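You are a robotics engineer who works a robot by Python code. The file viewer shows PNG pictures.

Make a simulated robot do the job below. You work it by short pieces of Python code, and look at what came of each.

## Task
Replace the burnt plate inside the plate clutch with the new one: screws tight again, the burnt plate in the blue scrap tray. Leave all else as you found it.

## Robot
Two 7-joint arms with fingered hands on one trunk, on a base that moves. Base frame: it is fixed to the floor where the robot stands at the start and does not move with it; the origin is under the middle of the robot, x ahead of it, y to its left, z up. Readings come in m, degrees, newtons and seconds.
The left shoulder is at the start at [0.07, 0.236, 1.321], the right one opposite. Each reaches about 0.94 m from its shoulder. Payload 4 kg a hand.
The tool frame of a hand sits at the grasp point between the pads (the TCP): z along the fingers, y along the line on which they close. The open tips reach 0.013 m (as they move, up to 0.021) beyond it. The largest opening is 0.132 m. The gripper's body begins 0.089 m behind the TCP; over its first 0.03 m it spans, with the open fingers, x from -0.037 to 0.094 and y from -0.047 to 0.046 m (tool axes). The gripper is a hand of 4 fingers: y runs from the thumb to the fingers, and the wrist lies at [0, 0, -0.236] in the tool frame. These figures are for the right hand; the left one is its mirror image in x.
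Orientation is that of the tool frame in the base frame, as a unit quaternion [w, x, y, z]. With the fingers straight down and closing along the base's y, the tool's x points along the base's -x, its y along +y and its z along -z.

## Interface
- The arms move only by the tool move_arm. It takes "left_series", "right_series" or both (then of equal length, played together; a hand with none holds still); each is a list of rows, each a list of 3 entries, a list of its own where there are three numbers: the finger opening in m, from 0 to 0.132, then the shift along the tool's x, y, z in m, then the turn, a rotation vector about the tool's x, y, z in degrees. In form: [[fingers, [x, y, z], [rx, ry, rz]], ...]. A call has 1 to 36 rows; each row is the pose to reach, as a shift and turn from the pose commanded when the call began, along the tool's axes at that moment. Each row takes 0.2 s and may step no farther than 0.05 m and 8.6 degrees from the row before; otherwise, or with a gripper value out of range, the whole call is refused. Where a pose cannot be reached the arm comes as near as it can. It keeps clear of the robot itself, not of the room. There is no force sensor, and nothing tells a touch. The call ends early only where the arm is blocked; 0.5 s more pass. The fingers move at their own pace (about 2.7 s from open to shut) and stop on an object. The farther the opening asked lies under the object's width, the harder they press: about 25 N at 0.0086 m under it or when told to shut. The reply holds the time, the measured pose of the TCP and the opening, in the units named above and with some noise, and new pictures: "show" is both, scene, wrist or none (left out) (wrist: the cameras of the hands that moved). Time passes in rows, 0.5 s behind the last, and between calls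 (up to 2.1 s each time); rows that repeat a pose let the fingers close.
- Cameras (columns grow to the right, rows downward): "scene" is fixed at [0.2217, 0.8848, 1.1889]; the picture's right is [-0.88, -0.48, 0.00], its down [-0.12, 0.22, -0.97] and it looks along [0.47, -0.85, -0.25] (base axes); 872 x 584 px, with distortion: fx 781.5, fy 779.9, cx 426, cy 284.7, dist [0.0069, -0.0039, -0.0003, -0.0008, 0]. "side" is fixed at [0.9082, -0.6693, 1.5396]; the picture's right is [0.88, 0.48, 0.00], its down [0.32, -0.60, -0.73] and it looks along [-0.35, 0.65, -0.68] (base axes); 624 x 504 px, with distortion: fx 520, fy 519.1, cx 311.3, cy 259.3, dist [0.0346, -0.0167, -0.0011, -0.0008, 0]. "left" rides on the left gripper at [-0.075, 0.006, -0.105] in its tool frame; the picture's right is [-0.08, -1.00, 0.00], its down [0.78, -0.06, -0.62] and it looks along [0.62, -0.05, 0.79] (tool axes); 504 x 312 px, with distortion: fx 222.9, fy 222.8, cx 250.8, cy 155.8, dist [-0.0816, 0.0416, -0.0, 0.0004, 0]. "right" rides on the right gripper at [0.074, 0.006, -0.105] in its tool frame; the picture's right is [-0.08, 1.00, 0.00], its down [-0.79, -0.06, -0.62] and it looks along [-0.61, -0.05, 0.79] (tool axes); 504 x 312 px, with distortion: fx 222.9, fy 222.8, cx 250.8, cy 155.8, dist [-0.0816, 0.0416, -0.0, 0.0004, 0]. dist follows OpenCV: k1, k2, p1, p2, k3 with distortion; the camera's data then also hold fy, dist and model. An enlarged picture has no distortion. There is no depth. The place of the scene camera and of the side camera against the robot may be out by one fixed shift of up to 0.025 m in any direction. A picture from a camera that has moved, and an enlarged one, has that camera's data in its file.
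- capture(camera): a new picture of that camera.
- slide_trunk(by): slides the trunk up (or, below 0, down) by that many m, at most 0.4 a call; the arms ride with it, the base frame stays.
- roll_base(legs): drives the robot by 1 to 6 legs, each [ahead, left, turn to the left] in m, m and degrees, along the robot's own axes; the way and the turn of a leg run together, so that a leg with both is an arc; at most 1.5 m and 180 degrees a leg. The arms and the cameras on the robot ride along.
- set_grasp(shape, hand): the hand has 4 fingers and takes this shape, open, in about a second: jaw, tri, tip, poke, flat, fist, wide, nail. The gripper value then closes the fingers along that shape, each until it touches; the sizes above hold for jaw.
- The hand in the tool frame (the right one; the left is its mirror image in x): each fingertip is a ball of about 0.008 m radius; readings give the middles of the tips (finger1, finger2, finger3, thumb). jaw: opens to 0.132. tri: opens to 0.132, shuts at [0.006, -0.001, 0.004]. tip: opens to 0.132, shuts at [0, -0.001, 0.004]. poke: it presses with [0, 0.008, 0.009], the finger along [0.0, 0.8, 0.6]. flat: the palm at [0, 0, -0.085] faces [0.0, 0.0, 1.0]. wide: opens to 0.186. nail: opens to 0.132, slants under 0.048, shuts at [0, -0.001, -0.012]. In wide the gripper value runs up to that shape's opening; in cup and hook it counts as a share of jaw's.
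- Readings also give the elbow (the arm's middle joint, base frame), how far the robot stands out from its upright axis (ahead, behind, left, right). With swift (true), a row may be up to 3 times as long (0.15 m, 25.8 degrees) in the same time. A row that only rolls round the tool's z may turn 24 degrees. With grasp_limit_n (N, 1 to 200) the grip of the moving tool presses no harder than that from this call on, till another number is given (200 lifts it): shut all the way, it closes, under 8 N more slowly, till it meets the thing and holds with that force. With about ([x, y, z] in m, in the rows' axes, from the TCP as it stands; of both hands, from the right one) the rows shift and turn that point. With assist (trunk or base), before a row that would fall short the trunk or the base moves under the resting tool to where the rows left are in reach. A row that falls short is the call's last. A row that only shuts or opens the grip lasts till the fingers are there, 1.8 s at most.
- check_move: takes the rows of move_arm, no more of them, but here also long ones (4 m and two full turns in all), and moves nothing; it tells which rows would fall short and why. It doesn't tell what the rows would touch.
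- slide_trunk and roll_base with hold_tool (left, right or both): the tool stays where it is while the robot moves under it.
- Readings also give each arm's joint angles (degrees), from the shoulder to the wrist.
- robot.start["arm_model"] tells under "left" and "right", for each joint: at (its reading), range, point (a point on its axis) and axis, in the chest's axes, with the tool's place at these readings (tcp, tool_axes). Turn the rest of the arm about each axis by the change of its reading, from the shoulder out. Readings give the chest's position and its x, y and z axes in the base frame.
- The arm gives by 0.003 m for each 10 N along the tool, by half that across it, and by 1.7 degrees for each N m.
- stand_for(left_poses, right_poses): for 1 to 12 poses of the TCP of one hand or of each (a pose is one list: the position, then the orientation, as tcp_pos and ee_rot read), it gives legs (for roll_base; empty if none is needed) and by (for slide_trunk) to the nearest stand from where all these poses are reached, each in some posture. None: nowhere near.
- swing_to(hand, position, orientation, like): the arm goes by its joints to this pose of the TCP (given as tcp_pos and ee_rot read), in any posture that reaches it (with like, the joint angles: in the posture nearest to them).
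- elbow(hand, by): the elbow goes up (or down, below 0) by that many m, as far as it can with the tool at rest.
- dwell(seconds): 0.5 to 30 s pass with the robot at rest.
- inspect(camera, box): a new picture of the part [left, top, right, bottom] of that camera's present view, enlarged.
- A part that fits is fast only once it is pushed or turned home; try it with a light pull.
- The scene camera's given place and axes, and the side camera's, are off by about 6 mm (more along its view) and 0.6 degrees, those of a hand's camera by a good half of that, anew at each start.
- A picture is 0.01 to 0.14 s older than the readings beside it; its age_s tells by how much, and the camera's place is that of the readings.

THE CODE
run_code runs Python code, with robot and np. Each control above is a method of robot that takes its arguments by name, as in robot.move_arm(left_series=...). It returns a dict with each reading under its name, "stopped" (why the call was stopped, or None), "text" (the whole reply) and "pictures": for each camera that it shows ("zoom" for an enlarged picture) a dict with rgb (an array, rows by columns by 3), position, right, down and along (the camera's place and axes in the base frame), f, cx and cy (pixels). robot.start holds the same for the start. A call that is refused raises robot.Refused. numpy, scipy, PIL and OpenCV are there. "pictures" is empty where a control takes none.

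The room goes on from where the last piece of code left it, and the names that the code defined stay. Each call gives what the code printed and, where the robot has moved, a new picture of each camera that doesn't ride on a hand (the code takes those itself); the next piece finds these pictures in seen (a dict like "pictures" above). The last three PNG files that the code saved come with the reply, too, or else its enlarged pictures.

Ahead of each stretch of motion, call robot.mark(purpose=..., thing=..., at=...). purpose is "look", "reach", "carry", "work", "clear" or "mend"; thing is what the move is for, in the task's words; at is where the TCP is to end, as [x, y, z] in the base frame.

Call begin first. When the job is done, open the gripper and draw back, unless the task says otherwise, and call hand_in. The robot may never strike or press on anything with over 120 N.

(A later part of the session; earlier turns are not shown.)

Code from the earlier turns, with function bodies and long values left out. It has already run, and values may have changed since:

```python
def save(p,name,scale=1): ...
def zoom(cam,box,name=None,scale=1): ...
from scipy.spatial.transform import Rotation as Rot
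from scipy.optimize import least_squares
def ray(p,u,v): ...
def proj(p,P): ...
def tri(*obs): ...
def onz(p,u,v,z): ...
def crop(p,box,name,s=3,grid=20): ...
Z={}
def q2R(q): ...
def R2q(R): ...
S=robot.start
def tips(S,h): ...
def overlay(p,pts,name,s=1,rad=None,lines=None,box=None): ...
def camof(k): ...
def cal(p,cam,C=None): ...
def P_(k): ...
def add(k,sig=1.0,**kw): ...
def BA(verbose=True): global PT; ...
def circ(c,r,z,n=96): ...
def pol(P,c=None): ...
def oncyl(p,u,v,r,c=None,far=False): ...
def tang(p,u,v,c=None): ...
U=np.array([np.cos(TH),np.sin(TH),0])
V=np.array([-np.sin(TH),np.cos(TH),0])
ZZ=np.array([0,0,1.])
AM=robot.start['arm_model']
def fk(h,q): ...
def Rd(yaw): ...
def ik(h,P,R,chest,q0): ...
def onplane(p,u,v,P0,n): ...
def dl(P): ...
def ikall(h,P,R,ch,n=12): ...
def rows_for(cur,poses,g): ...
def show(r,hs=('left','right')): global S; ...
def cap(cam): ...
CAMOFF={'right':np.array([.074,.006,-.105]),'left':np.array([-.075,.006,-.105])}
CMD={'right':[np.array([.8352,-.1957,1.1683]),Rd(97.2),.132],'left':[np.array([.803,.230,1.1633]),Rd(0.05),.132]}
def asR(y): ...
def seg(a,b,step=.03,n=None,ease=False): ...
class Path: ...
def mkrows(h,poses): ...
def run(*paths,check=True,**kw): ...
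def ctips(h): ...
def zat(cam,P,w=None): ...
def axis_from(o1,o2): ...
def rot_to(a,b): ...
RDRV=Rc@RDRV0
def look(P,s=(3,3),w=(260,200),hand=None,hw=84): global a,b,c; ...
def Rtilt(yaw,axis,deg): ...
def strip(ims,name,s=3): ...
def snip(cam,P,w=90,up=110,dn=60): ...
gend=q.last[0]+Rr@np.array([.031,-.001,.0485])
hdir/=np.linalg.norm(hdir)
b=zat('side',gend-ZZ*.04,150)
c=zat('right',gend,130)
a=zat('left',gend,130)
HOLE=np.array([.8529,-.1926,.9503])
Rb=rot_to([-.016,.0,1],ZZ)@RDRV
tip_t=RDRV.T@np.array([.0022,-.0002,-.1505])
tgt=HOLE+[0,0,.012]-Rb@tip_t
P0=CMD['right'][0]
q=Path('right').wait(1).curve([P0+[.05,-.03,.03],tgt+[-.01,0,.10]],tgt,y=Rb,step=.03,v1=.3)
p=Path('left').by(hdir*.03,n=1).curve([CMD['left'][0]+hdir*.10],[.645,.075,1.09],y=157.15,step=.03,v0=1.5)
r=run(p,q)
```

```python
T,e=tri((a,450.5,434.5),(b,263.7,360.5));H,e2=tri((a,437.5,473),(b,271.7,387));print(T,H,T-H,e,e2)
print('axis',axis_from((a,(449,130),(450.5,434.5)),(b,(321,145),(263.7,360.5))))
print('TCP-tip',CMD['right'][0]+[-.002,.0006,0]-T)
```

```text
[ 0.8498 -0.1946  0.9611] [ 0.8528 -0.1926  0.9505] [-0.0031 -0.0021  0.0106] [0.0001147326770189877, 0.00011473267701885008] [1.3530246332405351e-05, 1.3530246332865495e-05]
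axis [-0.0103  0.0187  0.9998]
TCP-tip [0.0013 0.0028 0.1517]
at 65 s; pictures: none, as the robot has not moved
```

```python
Rc=rot_to([0,.017,1],ZZ);Rn=Rc@CMD['right'][1];off=Rc@(T-CMD['right'][0])
p1=H+[0,0,.003]-off;p2=np.array([H[0],H[1],.8863])-off
robot.mark(purpose='carry',thing='red power screwdriver (back to its block)',at=p2.tolist())
q=Path('right').to(p1,y=Rn,n=2).by([0,0,-.012],n=1).to(p2+[0,0,.008],step=.017).to(p2,n=2)
p=Path('left').curve([],[.64,.19,1.09],y=127.15,n=len(q.p))
r=run(p,q)
look(HOLE+[0,0,.03],s=(2,2),w=(500,460))
for ch in ([.213,-.14,1.32],[.213,-.17,1.32],[.23,-.15,1.32]):
  print(ch)
  for h,P,y in [('right',[.852,-.192,1.04],97),('right',[.852,-.192,1.15],97),('right',[.712,-.034,1.14],97),('right',[.685,-.037,.95],97),('right',[.69,-.51,1.0],97),('left',[.734,-.326,.9],97),('left',[.734,-.326,1.03],127),('left',[.685,-.037,.95],97),('left',[.71,.44,.9],127),('left',[.71,.44,1.0],127)]:
    q0=np.array([115,15,-120,90,-68,25,0.]);qq,e=ik(h,np.array(P),Rd(y),np.array(ch),q0);print(h,P,y,np.round(qq),round(e,1))
```

```text
t 67.4 stopped None
left [0.6378 0.188  1.0918] yaw 126.9 z [-0.0027  0.0036 -1.    ] gap 0.0 [130, 39, -123, 127, -67, 21, 30]
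right [ 0.8531 -0.1927  1.0407] yaw 97.2 z [-0.033   0.0291 -0.999 ] gap 0.0373 [111, 19, -127, 69, -68, 31, -47]
 rows 8 reading-cmd mm [-2.2 -2.   1.8]
 rows 8 reading-cmd mm [-3.1  0.2  2.6]
[0.213, -0.14, 1.32]
right [0.852, -0.192, 1.04] 97 [ 112.   -1. -134.   64.  -58.   39.  -30.] 0.0
right [0.852, -0.192, 1.15] 97 [ 124.   -3. -138.   63.  -60.   52.  -32.] 0.0
right [0.712, -0.034, 1.14] 97 [ 123.   -9. -113.   78.  -69.   38.   -9.] 0.0
right [0.685, -0.037, 0.95] 97 [ 104.  -10. -119.   83.  -60.   17.   -3.] 0.0
right [0.69, -0.51, 1.0] 97 [ 125.   55. -140.  109.  -65.   12.  -49.] 0.0
left [0.734, -0.326, 0.9] 97 [ 77. -21. -92.  43. -79. -10. -20.] 15.4
left [0.734, -0.326, 1.03] 127 [  98.  -21. -100.   52.  -82.   14.   20.] 11.1
left [0.685, -0.037, 0.95] 97 [ 107.   21. -124.  108.  -59.    7.    1.] 0.0
left [0.71, 0.44, 0.9] 127 [ 108.   61. -145.   73.  -54.   19.  -39.] 0.0
left [0.71, 0.44, 1.0] 127 [ 123.   63. -145.   77.  -69.   20.  -43.] 0.0
[0.213, -0.17, 1.32]
right [0.852, -0.192, 1.04] 97 [ 112.   -5. -135.   61.  -57.   41.  -28.] 0.0
right [0.852, -0.192, 1.15] 97 [ 124.   -8. -139.   60.  -58.   55.  -29.] 0.0
right [0.712, -0.034, 1.14] 97 [ 124.  -15. -114.   72.  -68.   41.   -9.] 0.0
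right [0.685, -0.037, 0.95] 97 [ 103.  -15. -120.   77.  -60.   20.   -3.] 0.0
right [0.69, -0.51, 1.0] 97 [ 123.   52. -138.  111.  -64.   11.  -44.] 0.0
left [0.734, -0.326, 0.9] 97 [ 79. -21. -95.  41. -81.  -6. -21.] 1.6
left [0.734, -0.326, 1.03] 127 [ 107.  -20. -115.   59.  -71.   29.   28.] 0.0
left [0.685, -0.037, 0.95] 97 [ 108.   25. -126.  110.  -59.    7.   -2.] 0.0
left [0.71, 0.44, 0.9] 127 [ 106.   60. -145.   67.  -54.   22.  -43.] 0.0
left [0.71, 0.44, 1.0] 127 [ 121.   63. -145.   70.  -69.   22.  -48.] 0.0
[0.23, -0.15, 1.32]
right [0.852, -0.192, 1.04] 97 [ 113.    0. -131.   68.  -59.   36.  -28.] 0.0
right [0.852, -0.192, 1.15] 97 [ 124.   -2. -133.   66.  -63.   48.  -31.] 0.0
right [0.712, -0.034, 1.14] 97 [ 123.  -10. -111.   80.  -69.   37.   -7.] 0.0
right [0.685, -0.037, 0.95] 97 [ 104.  -11. -118.   85.  -60.   16.   -0.] 0.0
right [0.69, -0.51, 1.0] 97 [ 125.   57. -139.  113.  -66.   10.  -47.] 0.0
left [0.734, -0.326, 0.9] 97 [ 77. -21. -92.  44. -82. -10. -18.] 6.4
left [0.734, -0.326, 1.03] 127 [ 100.  -21. -102.   55.  -82.   16.   23.] 2.3
left [0.685, -0.037, 0.95] 97 [ 108.   23. -124.  112.  -59.    5.    3.] 0.0
left [0.71, 0.44, 0.9] 127 [ 109.   64. -145.   75.  -56.   17.  -41.] 0.0
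left [0.71, 0.44, 1.0] 127 [ 125.   67. -145.   78.  -71.   17.  -45.] 0.0
at 67 s; pictures: scene, side, a.png, b.png
```

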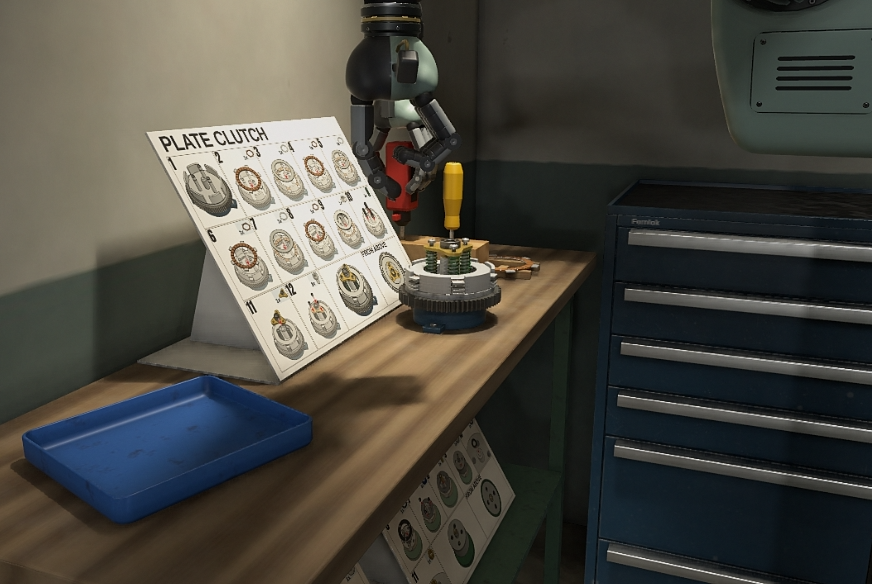

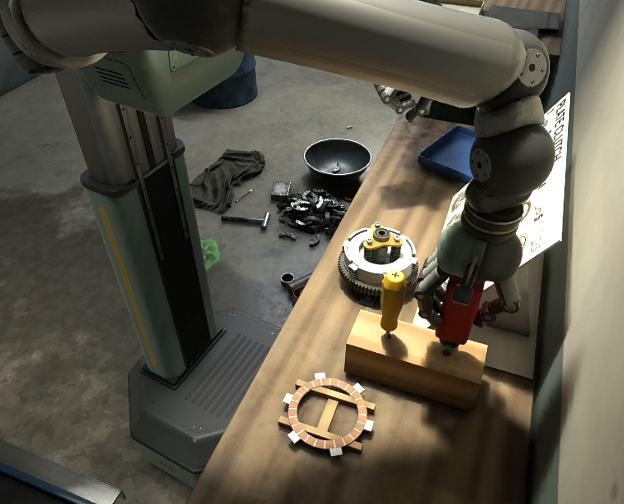

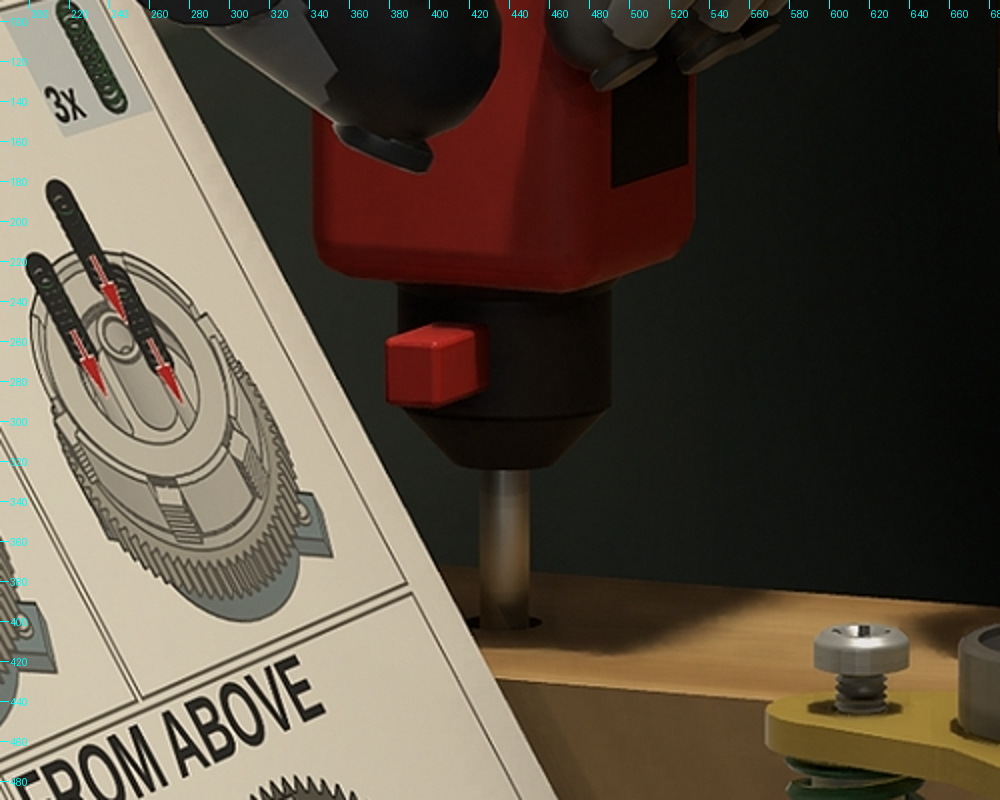

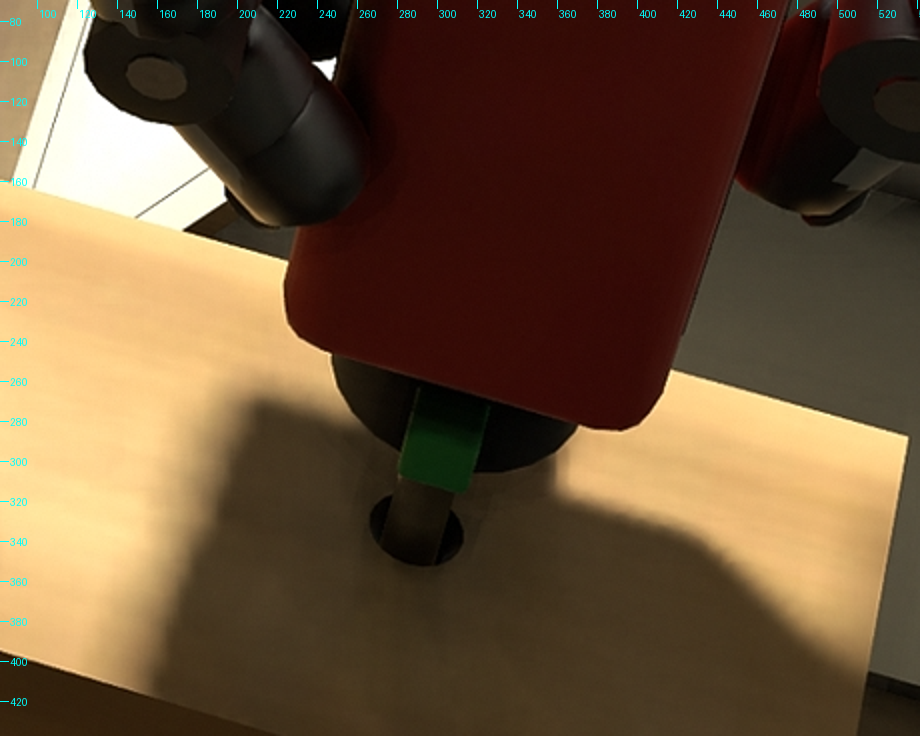

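```python
def margin(h,P,yaw,base,q0=None):
    x,y,hd,z=base;Rb=Rot.from_euler('z',hd,degrees=True).as_matrix()
    Pl=Rb.T@(np.array(P)-[x,y,0]);R=Rb.T@Rd(yaw);ch=np.array([.003,0,z])
    lo,hi=np.array(AM[h]['range']).T
    def f(q):
        p,r,_=fk(h,q);m=np.minimum(q-lo,hi-q)
        return np.r_[(p+ch-Pl)*1000,Rot.from_matrix(r@R.T).as_rotvec()*200,np.exp(-np.clip(m,-30,200)/8)*.5]
    s=least_squares(f,np.array([105,10,-115,80,-65,20,0.]),max_nfev=60);q=s.x
    return (np.minimum(q-lo,hi-q).min() if np.linalg.norm(s.fun[:6])<.5 else -99),q
poses=[('right',[.852,-.192,1.04],97),('right',[.669,-.016,1.15],97),('right',[.685,-.037,.95],92),('right',[.685,-.037,1.01],92),('right',[.69,-.50,1.0],92),('left',[.734,-.326,.9],97),('left',[.734,-.326,1.0],127),('left',[.685,-.037,.95],97),('left',[.71,.44,.9],127),('left',[.71,.44,1.0],127)]
for base in [(.21,-.17,0,1.32),(.25,-.17,0,1.32),(.25,-.19,0,1.32),(.25,-.19,0,1.38),(.25,-.21,5,1.32),(.25,-.14,-5,1.32),(.25,-.17,0,1.27)]:
    print(base,[int(margin(h,P,y,base)[0]) for h,P,y in poses])
```

```text
(0.21, -0.17, 0, 1.32) [18, 7, 9, 10, 15, 0, 2, 23, 19, 9]
(0.25, -0.17, 0, 1.32) [21, 9, 10, 11, 13, 4, 5, 23, 18, 6]
(0.25, -0.19, 0, 1.32) [21, 6, 7, 8, 14, 8, 9, 22, 18, 6]
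(0.25, -0.19, 0, 1.38) [21, 6, 7, 7, 17, 7, 8, 23, 25, 13]
(0.25, -0.21, 5, 1.32) [21, 8, 10, 10, 12, 5, 6, 23, 19, 10]
(0.25, -0.14, -5, 1.32) [20, 9, 9, 10, 15, 5, 7, 22, 16, 0]
(0.25, -0.17, 0, 1.27) [20, 9, 11, 11, 11, 5, 6, 23, 12, 1]
at 67 s; pictures: none, as the robot has not moved
```

```python
C0=np.array([.6853,-.0372,0.])
YS=97.15+4.47
RS=Rd(YS);PCT=np.array([-.0059,.0005,0])     # plate centre in the tool frame, fingers 2 and 3 astride a tab
over=C0+[0,0,1.06]-RS@PCT+[.002,-.0005,0]
robot.mark(purpose='clear',thing='red power screwdriver',at=[.853,-.192,1.13])
r=run(Path('right').grip(.064,1),check=False)
P0=CMD['right'][0]
robot.mark(purpose='reach',thing='top friction plate (with the parts that rest on it)',at=over.tolist())
q=Path('right').by([0,0,.025],n=1).by([0,0,.035],n=1).by([0,0,.03],n=1)
q.curve([q.last[0]+[-.02,.02,.04],over+[.03,-.03,.08]],over,y=RS,g=.132,step=.04,v0=1.1,v1=.3)
for e in q.p: print(e[0],round(e[0]@U,3),round(e[0]@V,3),e[2])
```

```text
t 68.7 stopped None
right [ 0.8531 -0.1911  1.0398] yaw 97.2 z [-0.0317  0.0306 -0.999 ] gap 0.0631 [111, 19, -127, 69, -68, 31, -47]
 rows 1 reading-cmd mm [-3.1  1.8  1.7]
[ 0.8562 -0.1929  1.0631] 0.826 -0.298 0.064
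[ 0.8562 -0.1929  1.0981] 0.826 -0.298 0.064
[ 0.8562 -0.1929  1.1281] 0.826 -0.298 0.064
[ 0.8323 -0.1711  1.1444] 0.805 -0.273 0.132
[ 0.8029 -0.1451  1.1453] 0.779 -0.244 0.132
[ 0.7735 -0.1194  1.138 ] 0.753 -0.215 0.132
[ 0.7463 -0.0955  1.1252] 0.729 -0.188 0.132
[ 0.7232 -0.075   1.1085] 0.708 -0.164 0.132
[ 0.7057 -0.0592  1.0899] 0.693 -0.147 0.132
[ 0.6945 -0.0488  1.0724] 0.683 -0.135 0.132
[ 0.689  -0.0434  1.06  ] 0.678 -0.129 0.132
at 69 s; pictures: scene, side
```

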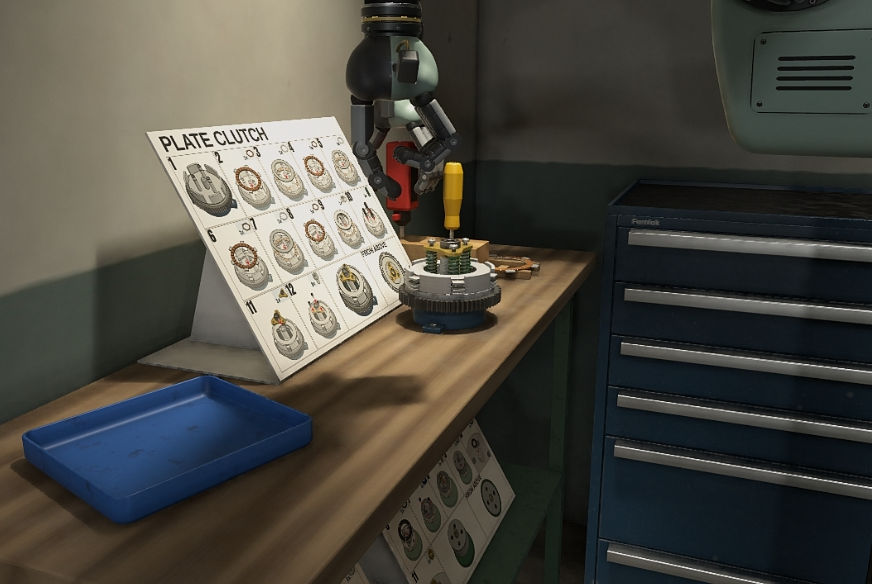

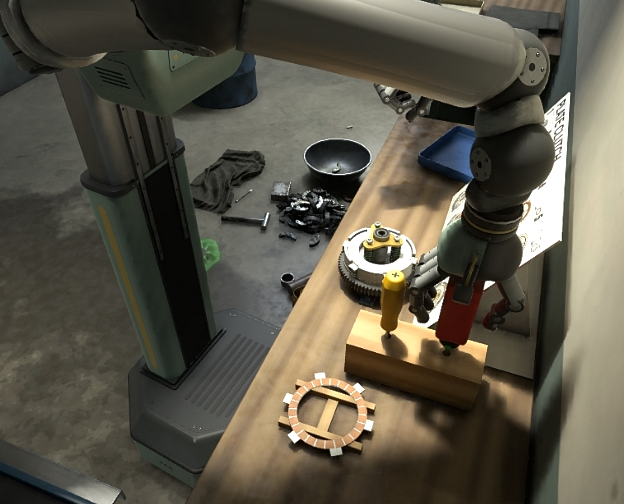

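```python
q=Path('right').by([0,0,.028],n=1).by([0,0,.038],n=1).by([0,0,.034],n=1)
q.curve([q.last[0]+[-.015,.015,.035],over+[.03,-.03,.08]],over,y=RS,g=.132,step=.04,v0=1.0,v1=.3)
r=run(q)
r=robot.roll_base(legs=[[.04,-.18,0]],hold_tool='both');show(r);print(r['robot x, y, heading'],r['chest position'],r['chest axes'])
for h in CMD: print(h,np.array(r[h+'_tcp_pos'])-CMD[h][0])
```

```text
t 72.1 stopped None
right [ 0.6854 -0.043   1.062 ] yaw 101.4 z [-0.0031  0.0025 -1.    ] gap 0.1321 [117, 16, -114, 107, -67, 20, -12]
 rows 11 reading-cmd mm [-3.6  0.4  2. ]
t 76.8 stopped None
left [0.6382 0.1925 1.0919] yaw 127.0 z [-0.0018  0.0009 -1.    ] gap 0.0 [145, 70, -137, 129, -84, 17, 0]
right [ 0.6866 -0.0415  1.0621] yaw 101.4 z [-0.0031  0.0025 -1.    ] gap 0.1321 [114, -11, -107, 88, -69, 24, -2]
[0.2484, -0.1749, 0.3] [0.251, -0.177, 1.3199] [[1.0, -0.0006, -0.0031], [0.0006, 1.0, -0.0018], [0.0031, 0.0018, 1.0]]
right [-0.0024  0.0019  0.0021]
left [-0.0018  0.0025  0.0019]
at 77 s; pictures: scene, side
```

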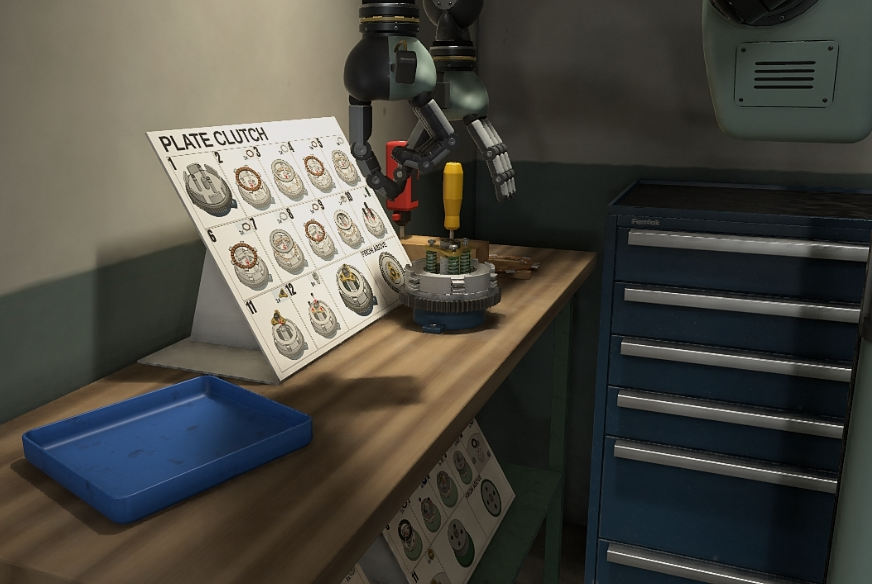

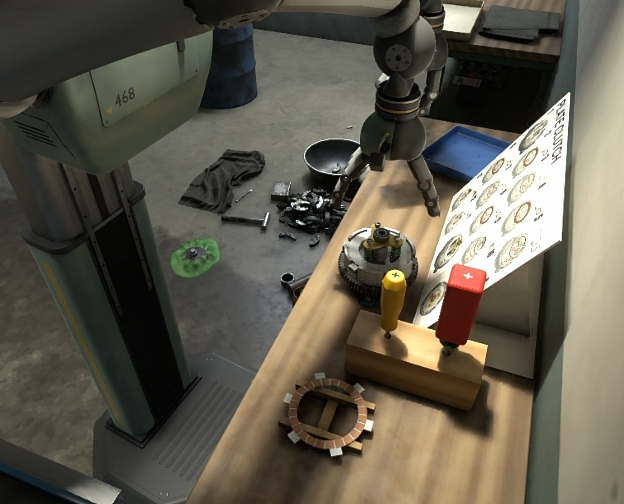

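```python
r=robot.set_grasp(shape='wide',hand='right');show(r,['right']);print(r['right_fingertips']);CMD['right'][2]=.186
Z['r2']=cap('right');print(Z['r2']['position']-CMD['right'][1]@CAMOFF['right']-CMD['right'][0])
a=zat('scene',ctips('right')[1]);overlay(a,ctips('right'),'a.png',rad=.008)
b=zat('side',CMD['right'][0],150);overlay(b,ctips('right'),'b.png',rad=.008,s=1.8)
c=zat('right',C0+[0,0,.96],220);overlay(c,[PT['sA']+[0,0,.0055],PT['sB']+[0,0,.0055],PT['sC']+[0,0,.0055],PT['brg']],'c.png',s=2)
```

```text
t 77.7 stopped None
right [ 0.6865 -0.0411  1.062 ] yaw 101.4 z [-0.0031  0.0025 -1.    ] gap 0.1854 [114, -11, -107, 88, -69, 24, -2]
[[0.0234, 0.1011, -0.0124], [0.0004, 0.102, -0.0123], [-0.0229, 0.1014, -0.0124], [-0.0006, -0.0999, -0.0153]]
[-0.0018  0.0019  0.0009]
at 78 s; pictures: scene, side, a.png, b.png, c.png
```

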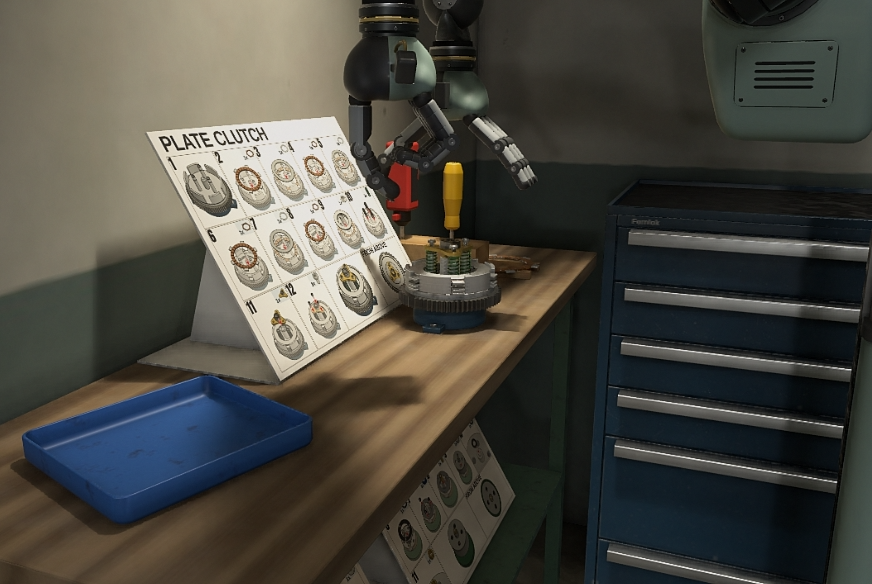

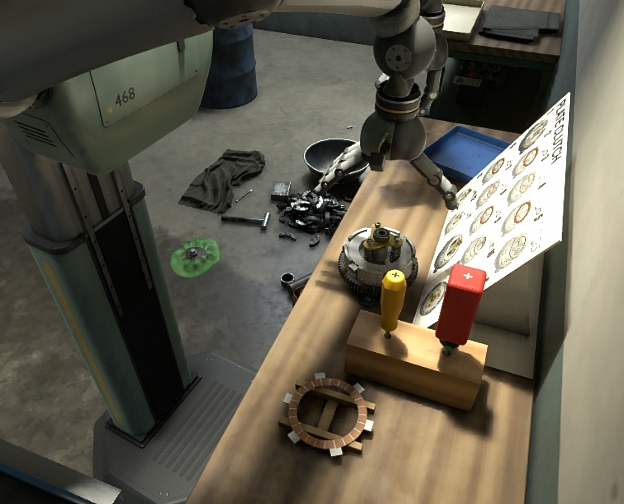

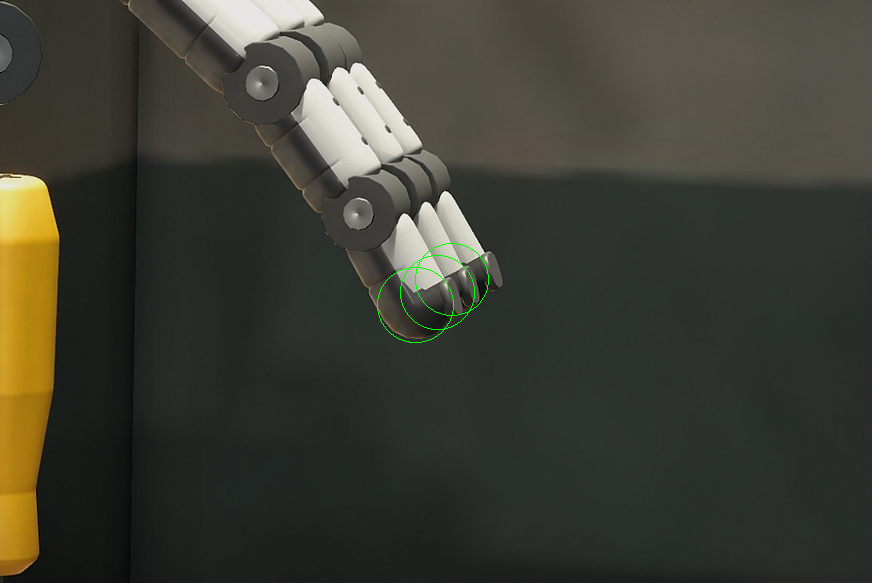

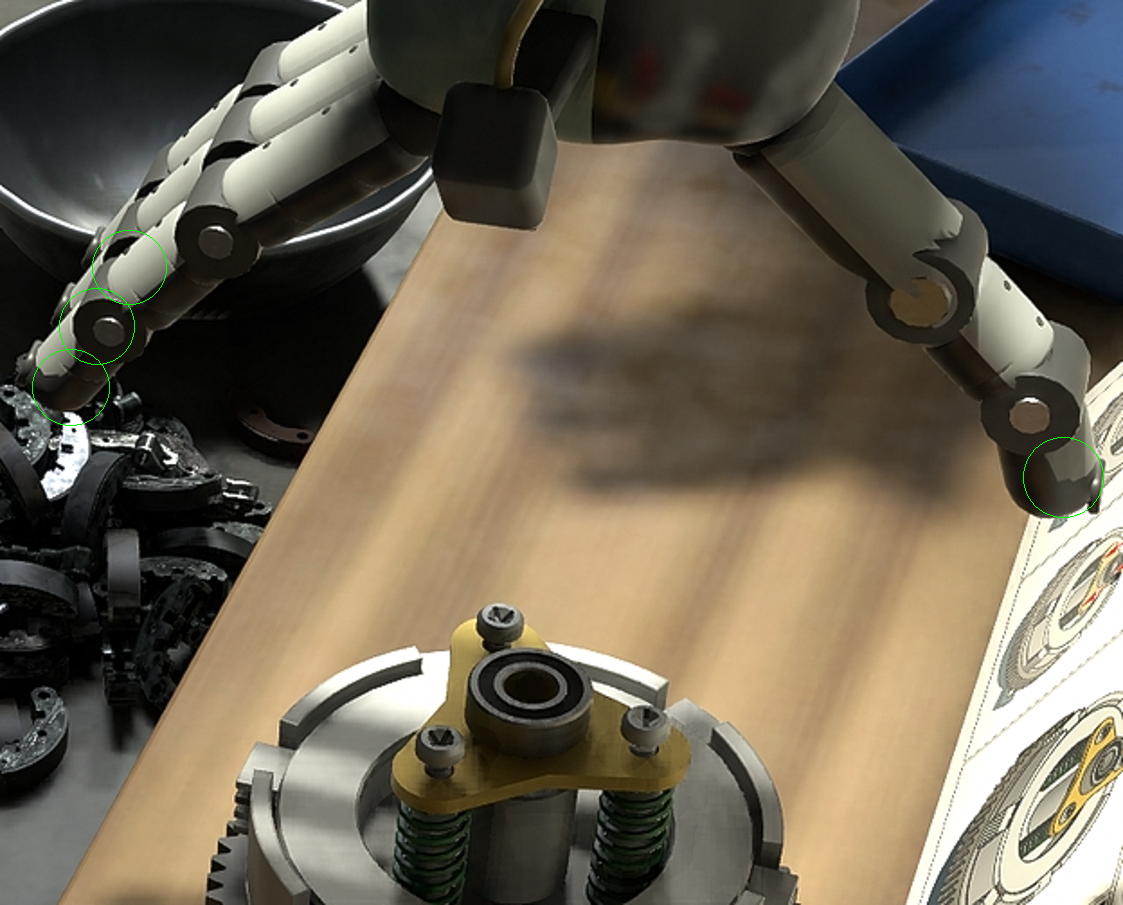

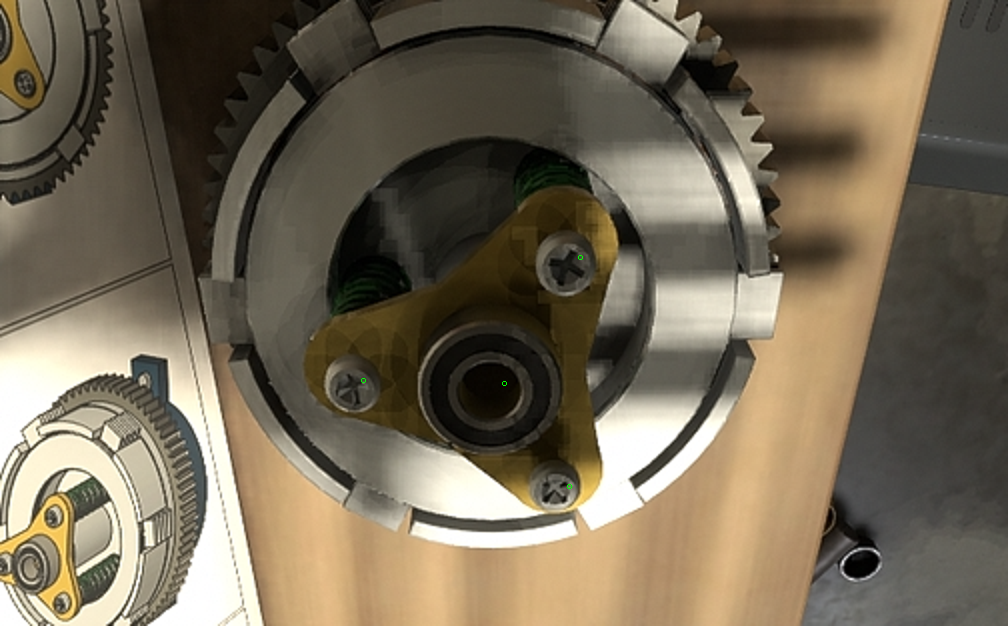

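```python
GS=C0+[0,0,.9548]-RS@PCT+[.0012,-.001,0]
robot.mark(purpose='reach',thing='top friction plate (with the parts that rest on it)',at=GS.tolist())
r=run(Path('right').curve([],GS,g=.141,n=7,v0=.6,v1=.2));print(r['right_fingertips'])
def views(P,hand,sw=None,dw=None,hw=330,tipsh=None):
    global a,b,c
    t=ctips(tipsh or hand)
    a=zat('scene',P,sw);overlay(a,t,'a.png',rad=.008,s=1.5)
    b=zat('side',P,dw);overlay(b,t,'b.png',rad=.008,s=2)
    c=zat(hand,P,hw);overlay(c,t,'c.png',rad=.008,s=2.4)
views(C0+[0,0,.958],'right',sw=150,dw=112,hw=380)
```

```text
t 79.4 stopped None
right [ 0.6862 -0.0402  0.9571] yaw 101.4 z [-0.0031  0.0025 -1.    ] gap 0.1424 [103, -13, -114, 85, -64, 15, -2]
 rows 7 reading-cmd mm [-2.   3.7  2.3]
[[0.0235, 0.0788, 0.0035], [-0.0001, 0.0792, 0.0029], [-0.0231, 0.0786, 0.0012], [0.0008, -0.0803, 0.0013]]
at 79 s; pictures: scene, side, a.png, b.png, c.png
```

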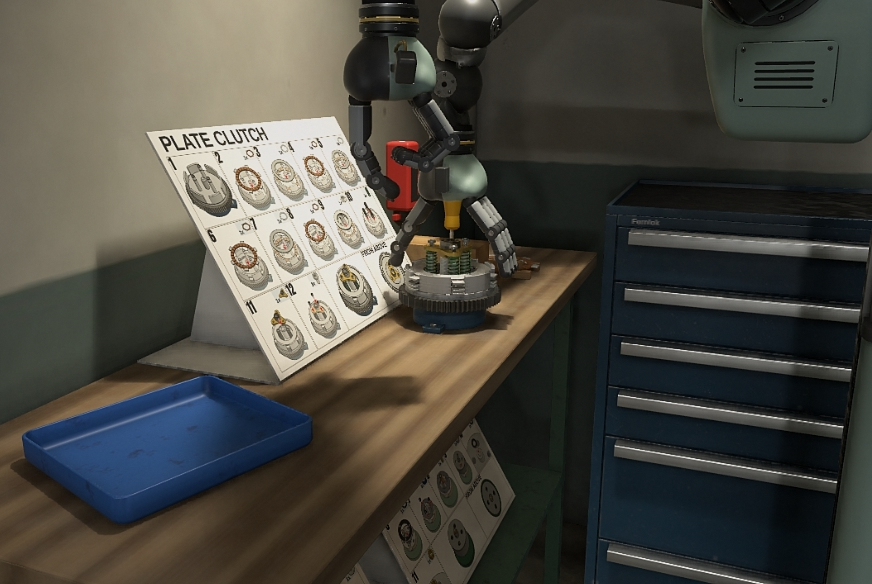

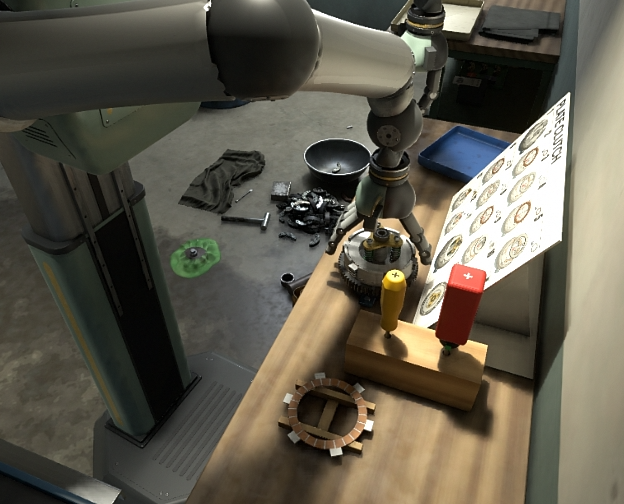

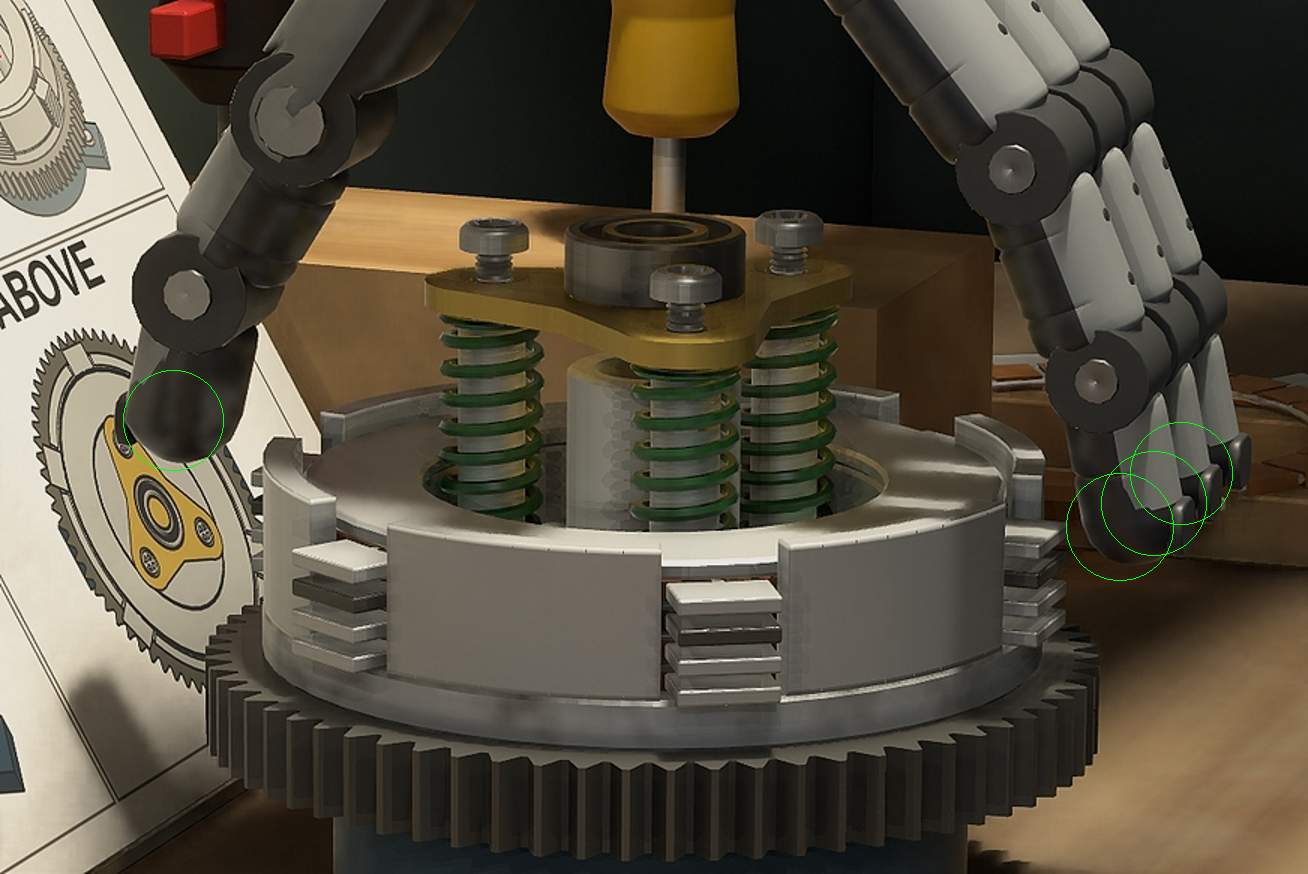

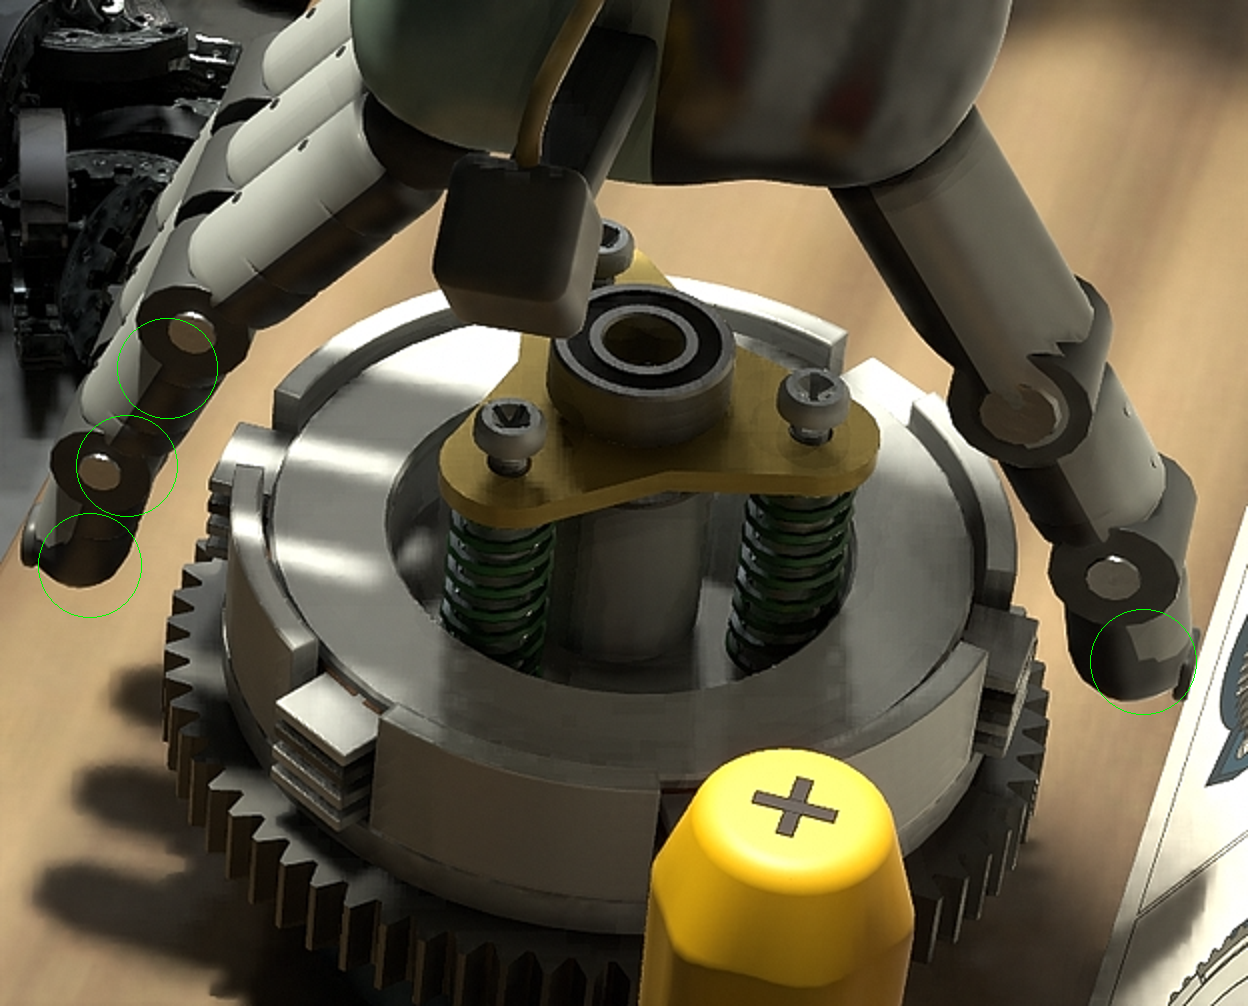

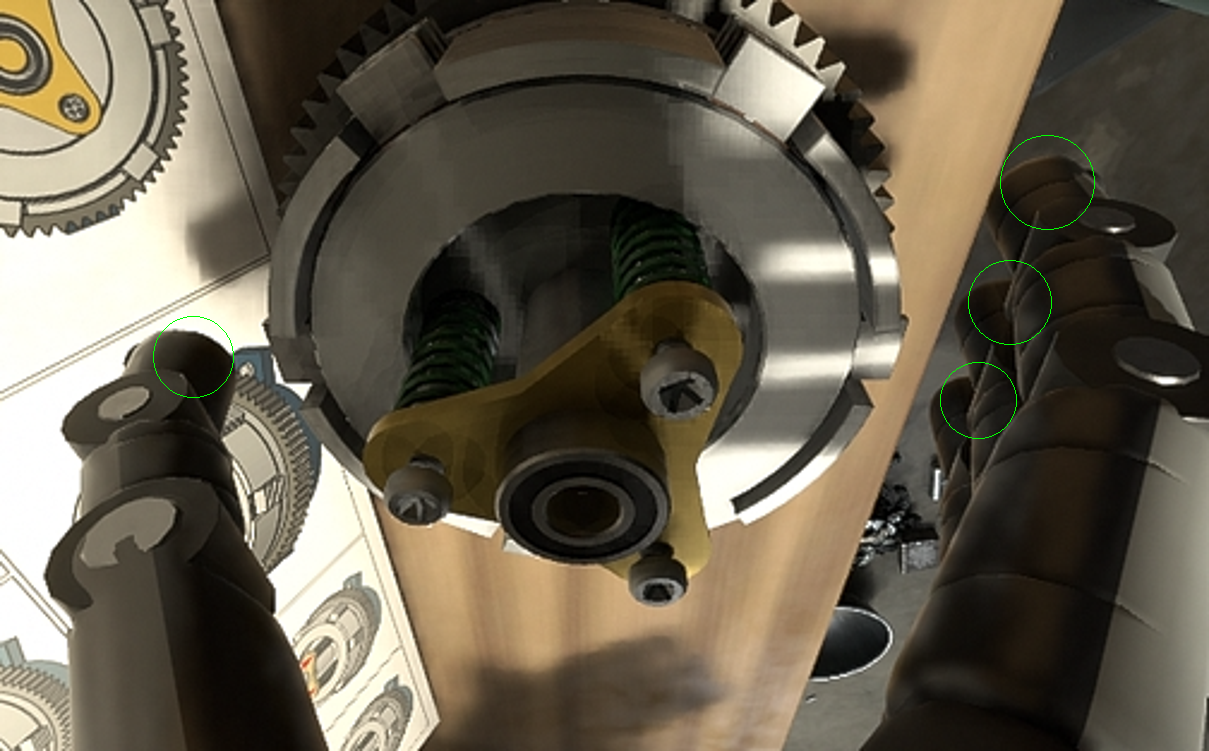

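```python
r=run(Path('right').by(U*.0016+[0,0,-.0026],g=.133,n=2),check=False);print(r['right_fingertips'])
BIAS={'right':np.array([-.00235,.00127,.003]),'left':np.zeros(3)}
def ctips(h): return CMD[h][0]+BIAS[h]+np.array(S[h+'_fingertips'])@CMD[h][1].T
print([pol(t) for t in ctips('right')])
views(C0+[0,0,.958],'right',sw=146,dw=108,hw=360)
```

```text
t 80.3 stopped None
right [ 0.6881 -0.0412  0.9538] yaw 101.4 z [-0.0031  0.0025 -1.    ] gap 0.1316 [103, -14, -114, 85, -63, 15, -2]
 rows 2 reading-cmd mm [-1.7  2.5  1.6]
[[0.0231, 0.0721, 0.0064], [-0.0004, 0.0728, 0.0051], [-0.0228, 0.0738, 0.0049], [0.0003, -0.073, 0.0053]]
[array([ 76.6, 213.6, 948.8]), array([ 72. , 195.7, 950.1]), array([ 74.8, 178.3, 950.3]), array([ 74.3,   7.1, 949.9])]
at 80 s; pictures: scene, side, a.png, b.png, c.png
```

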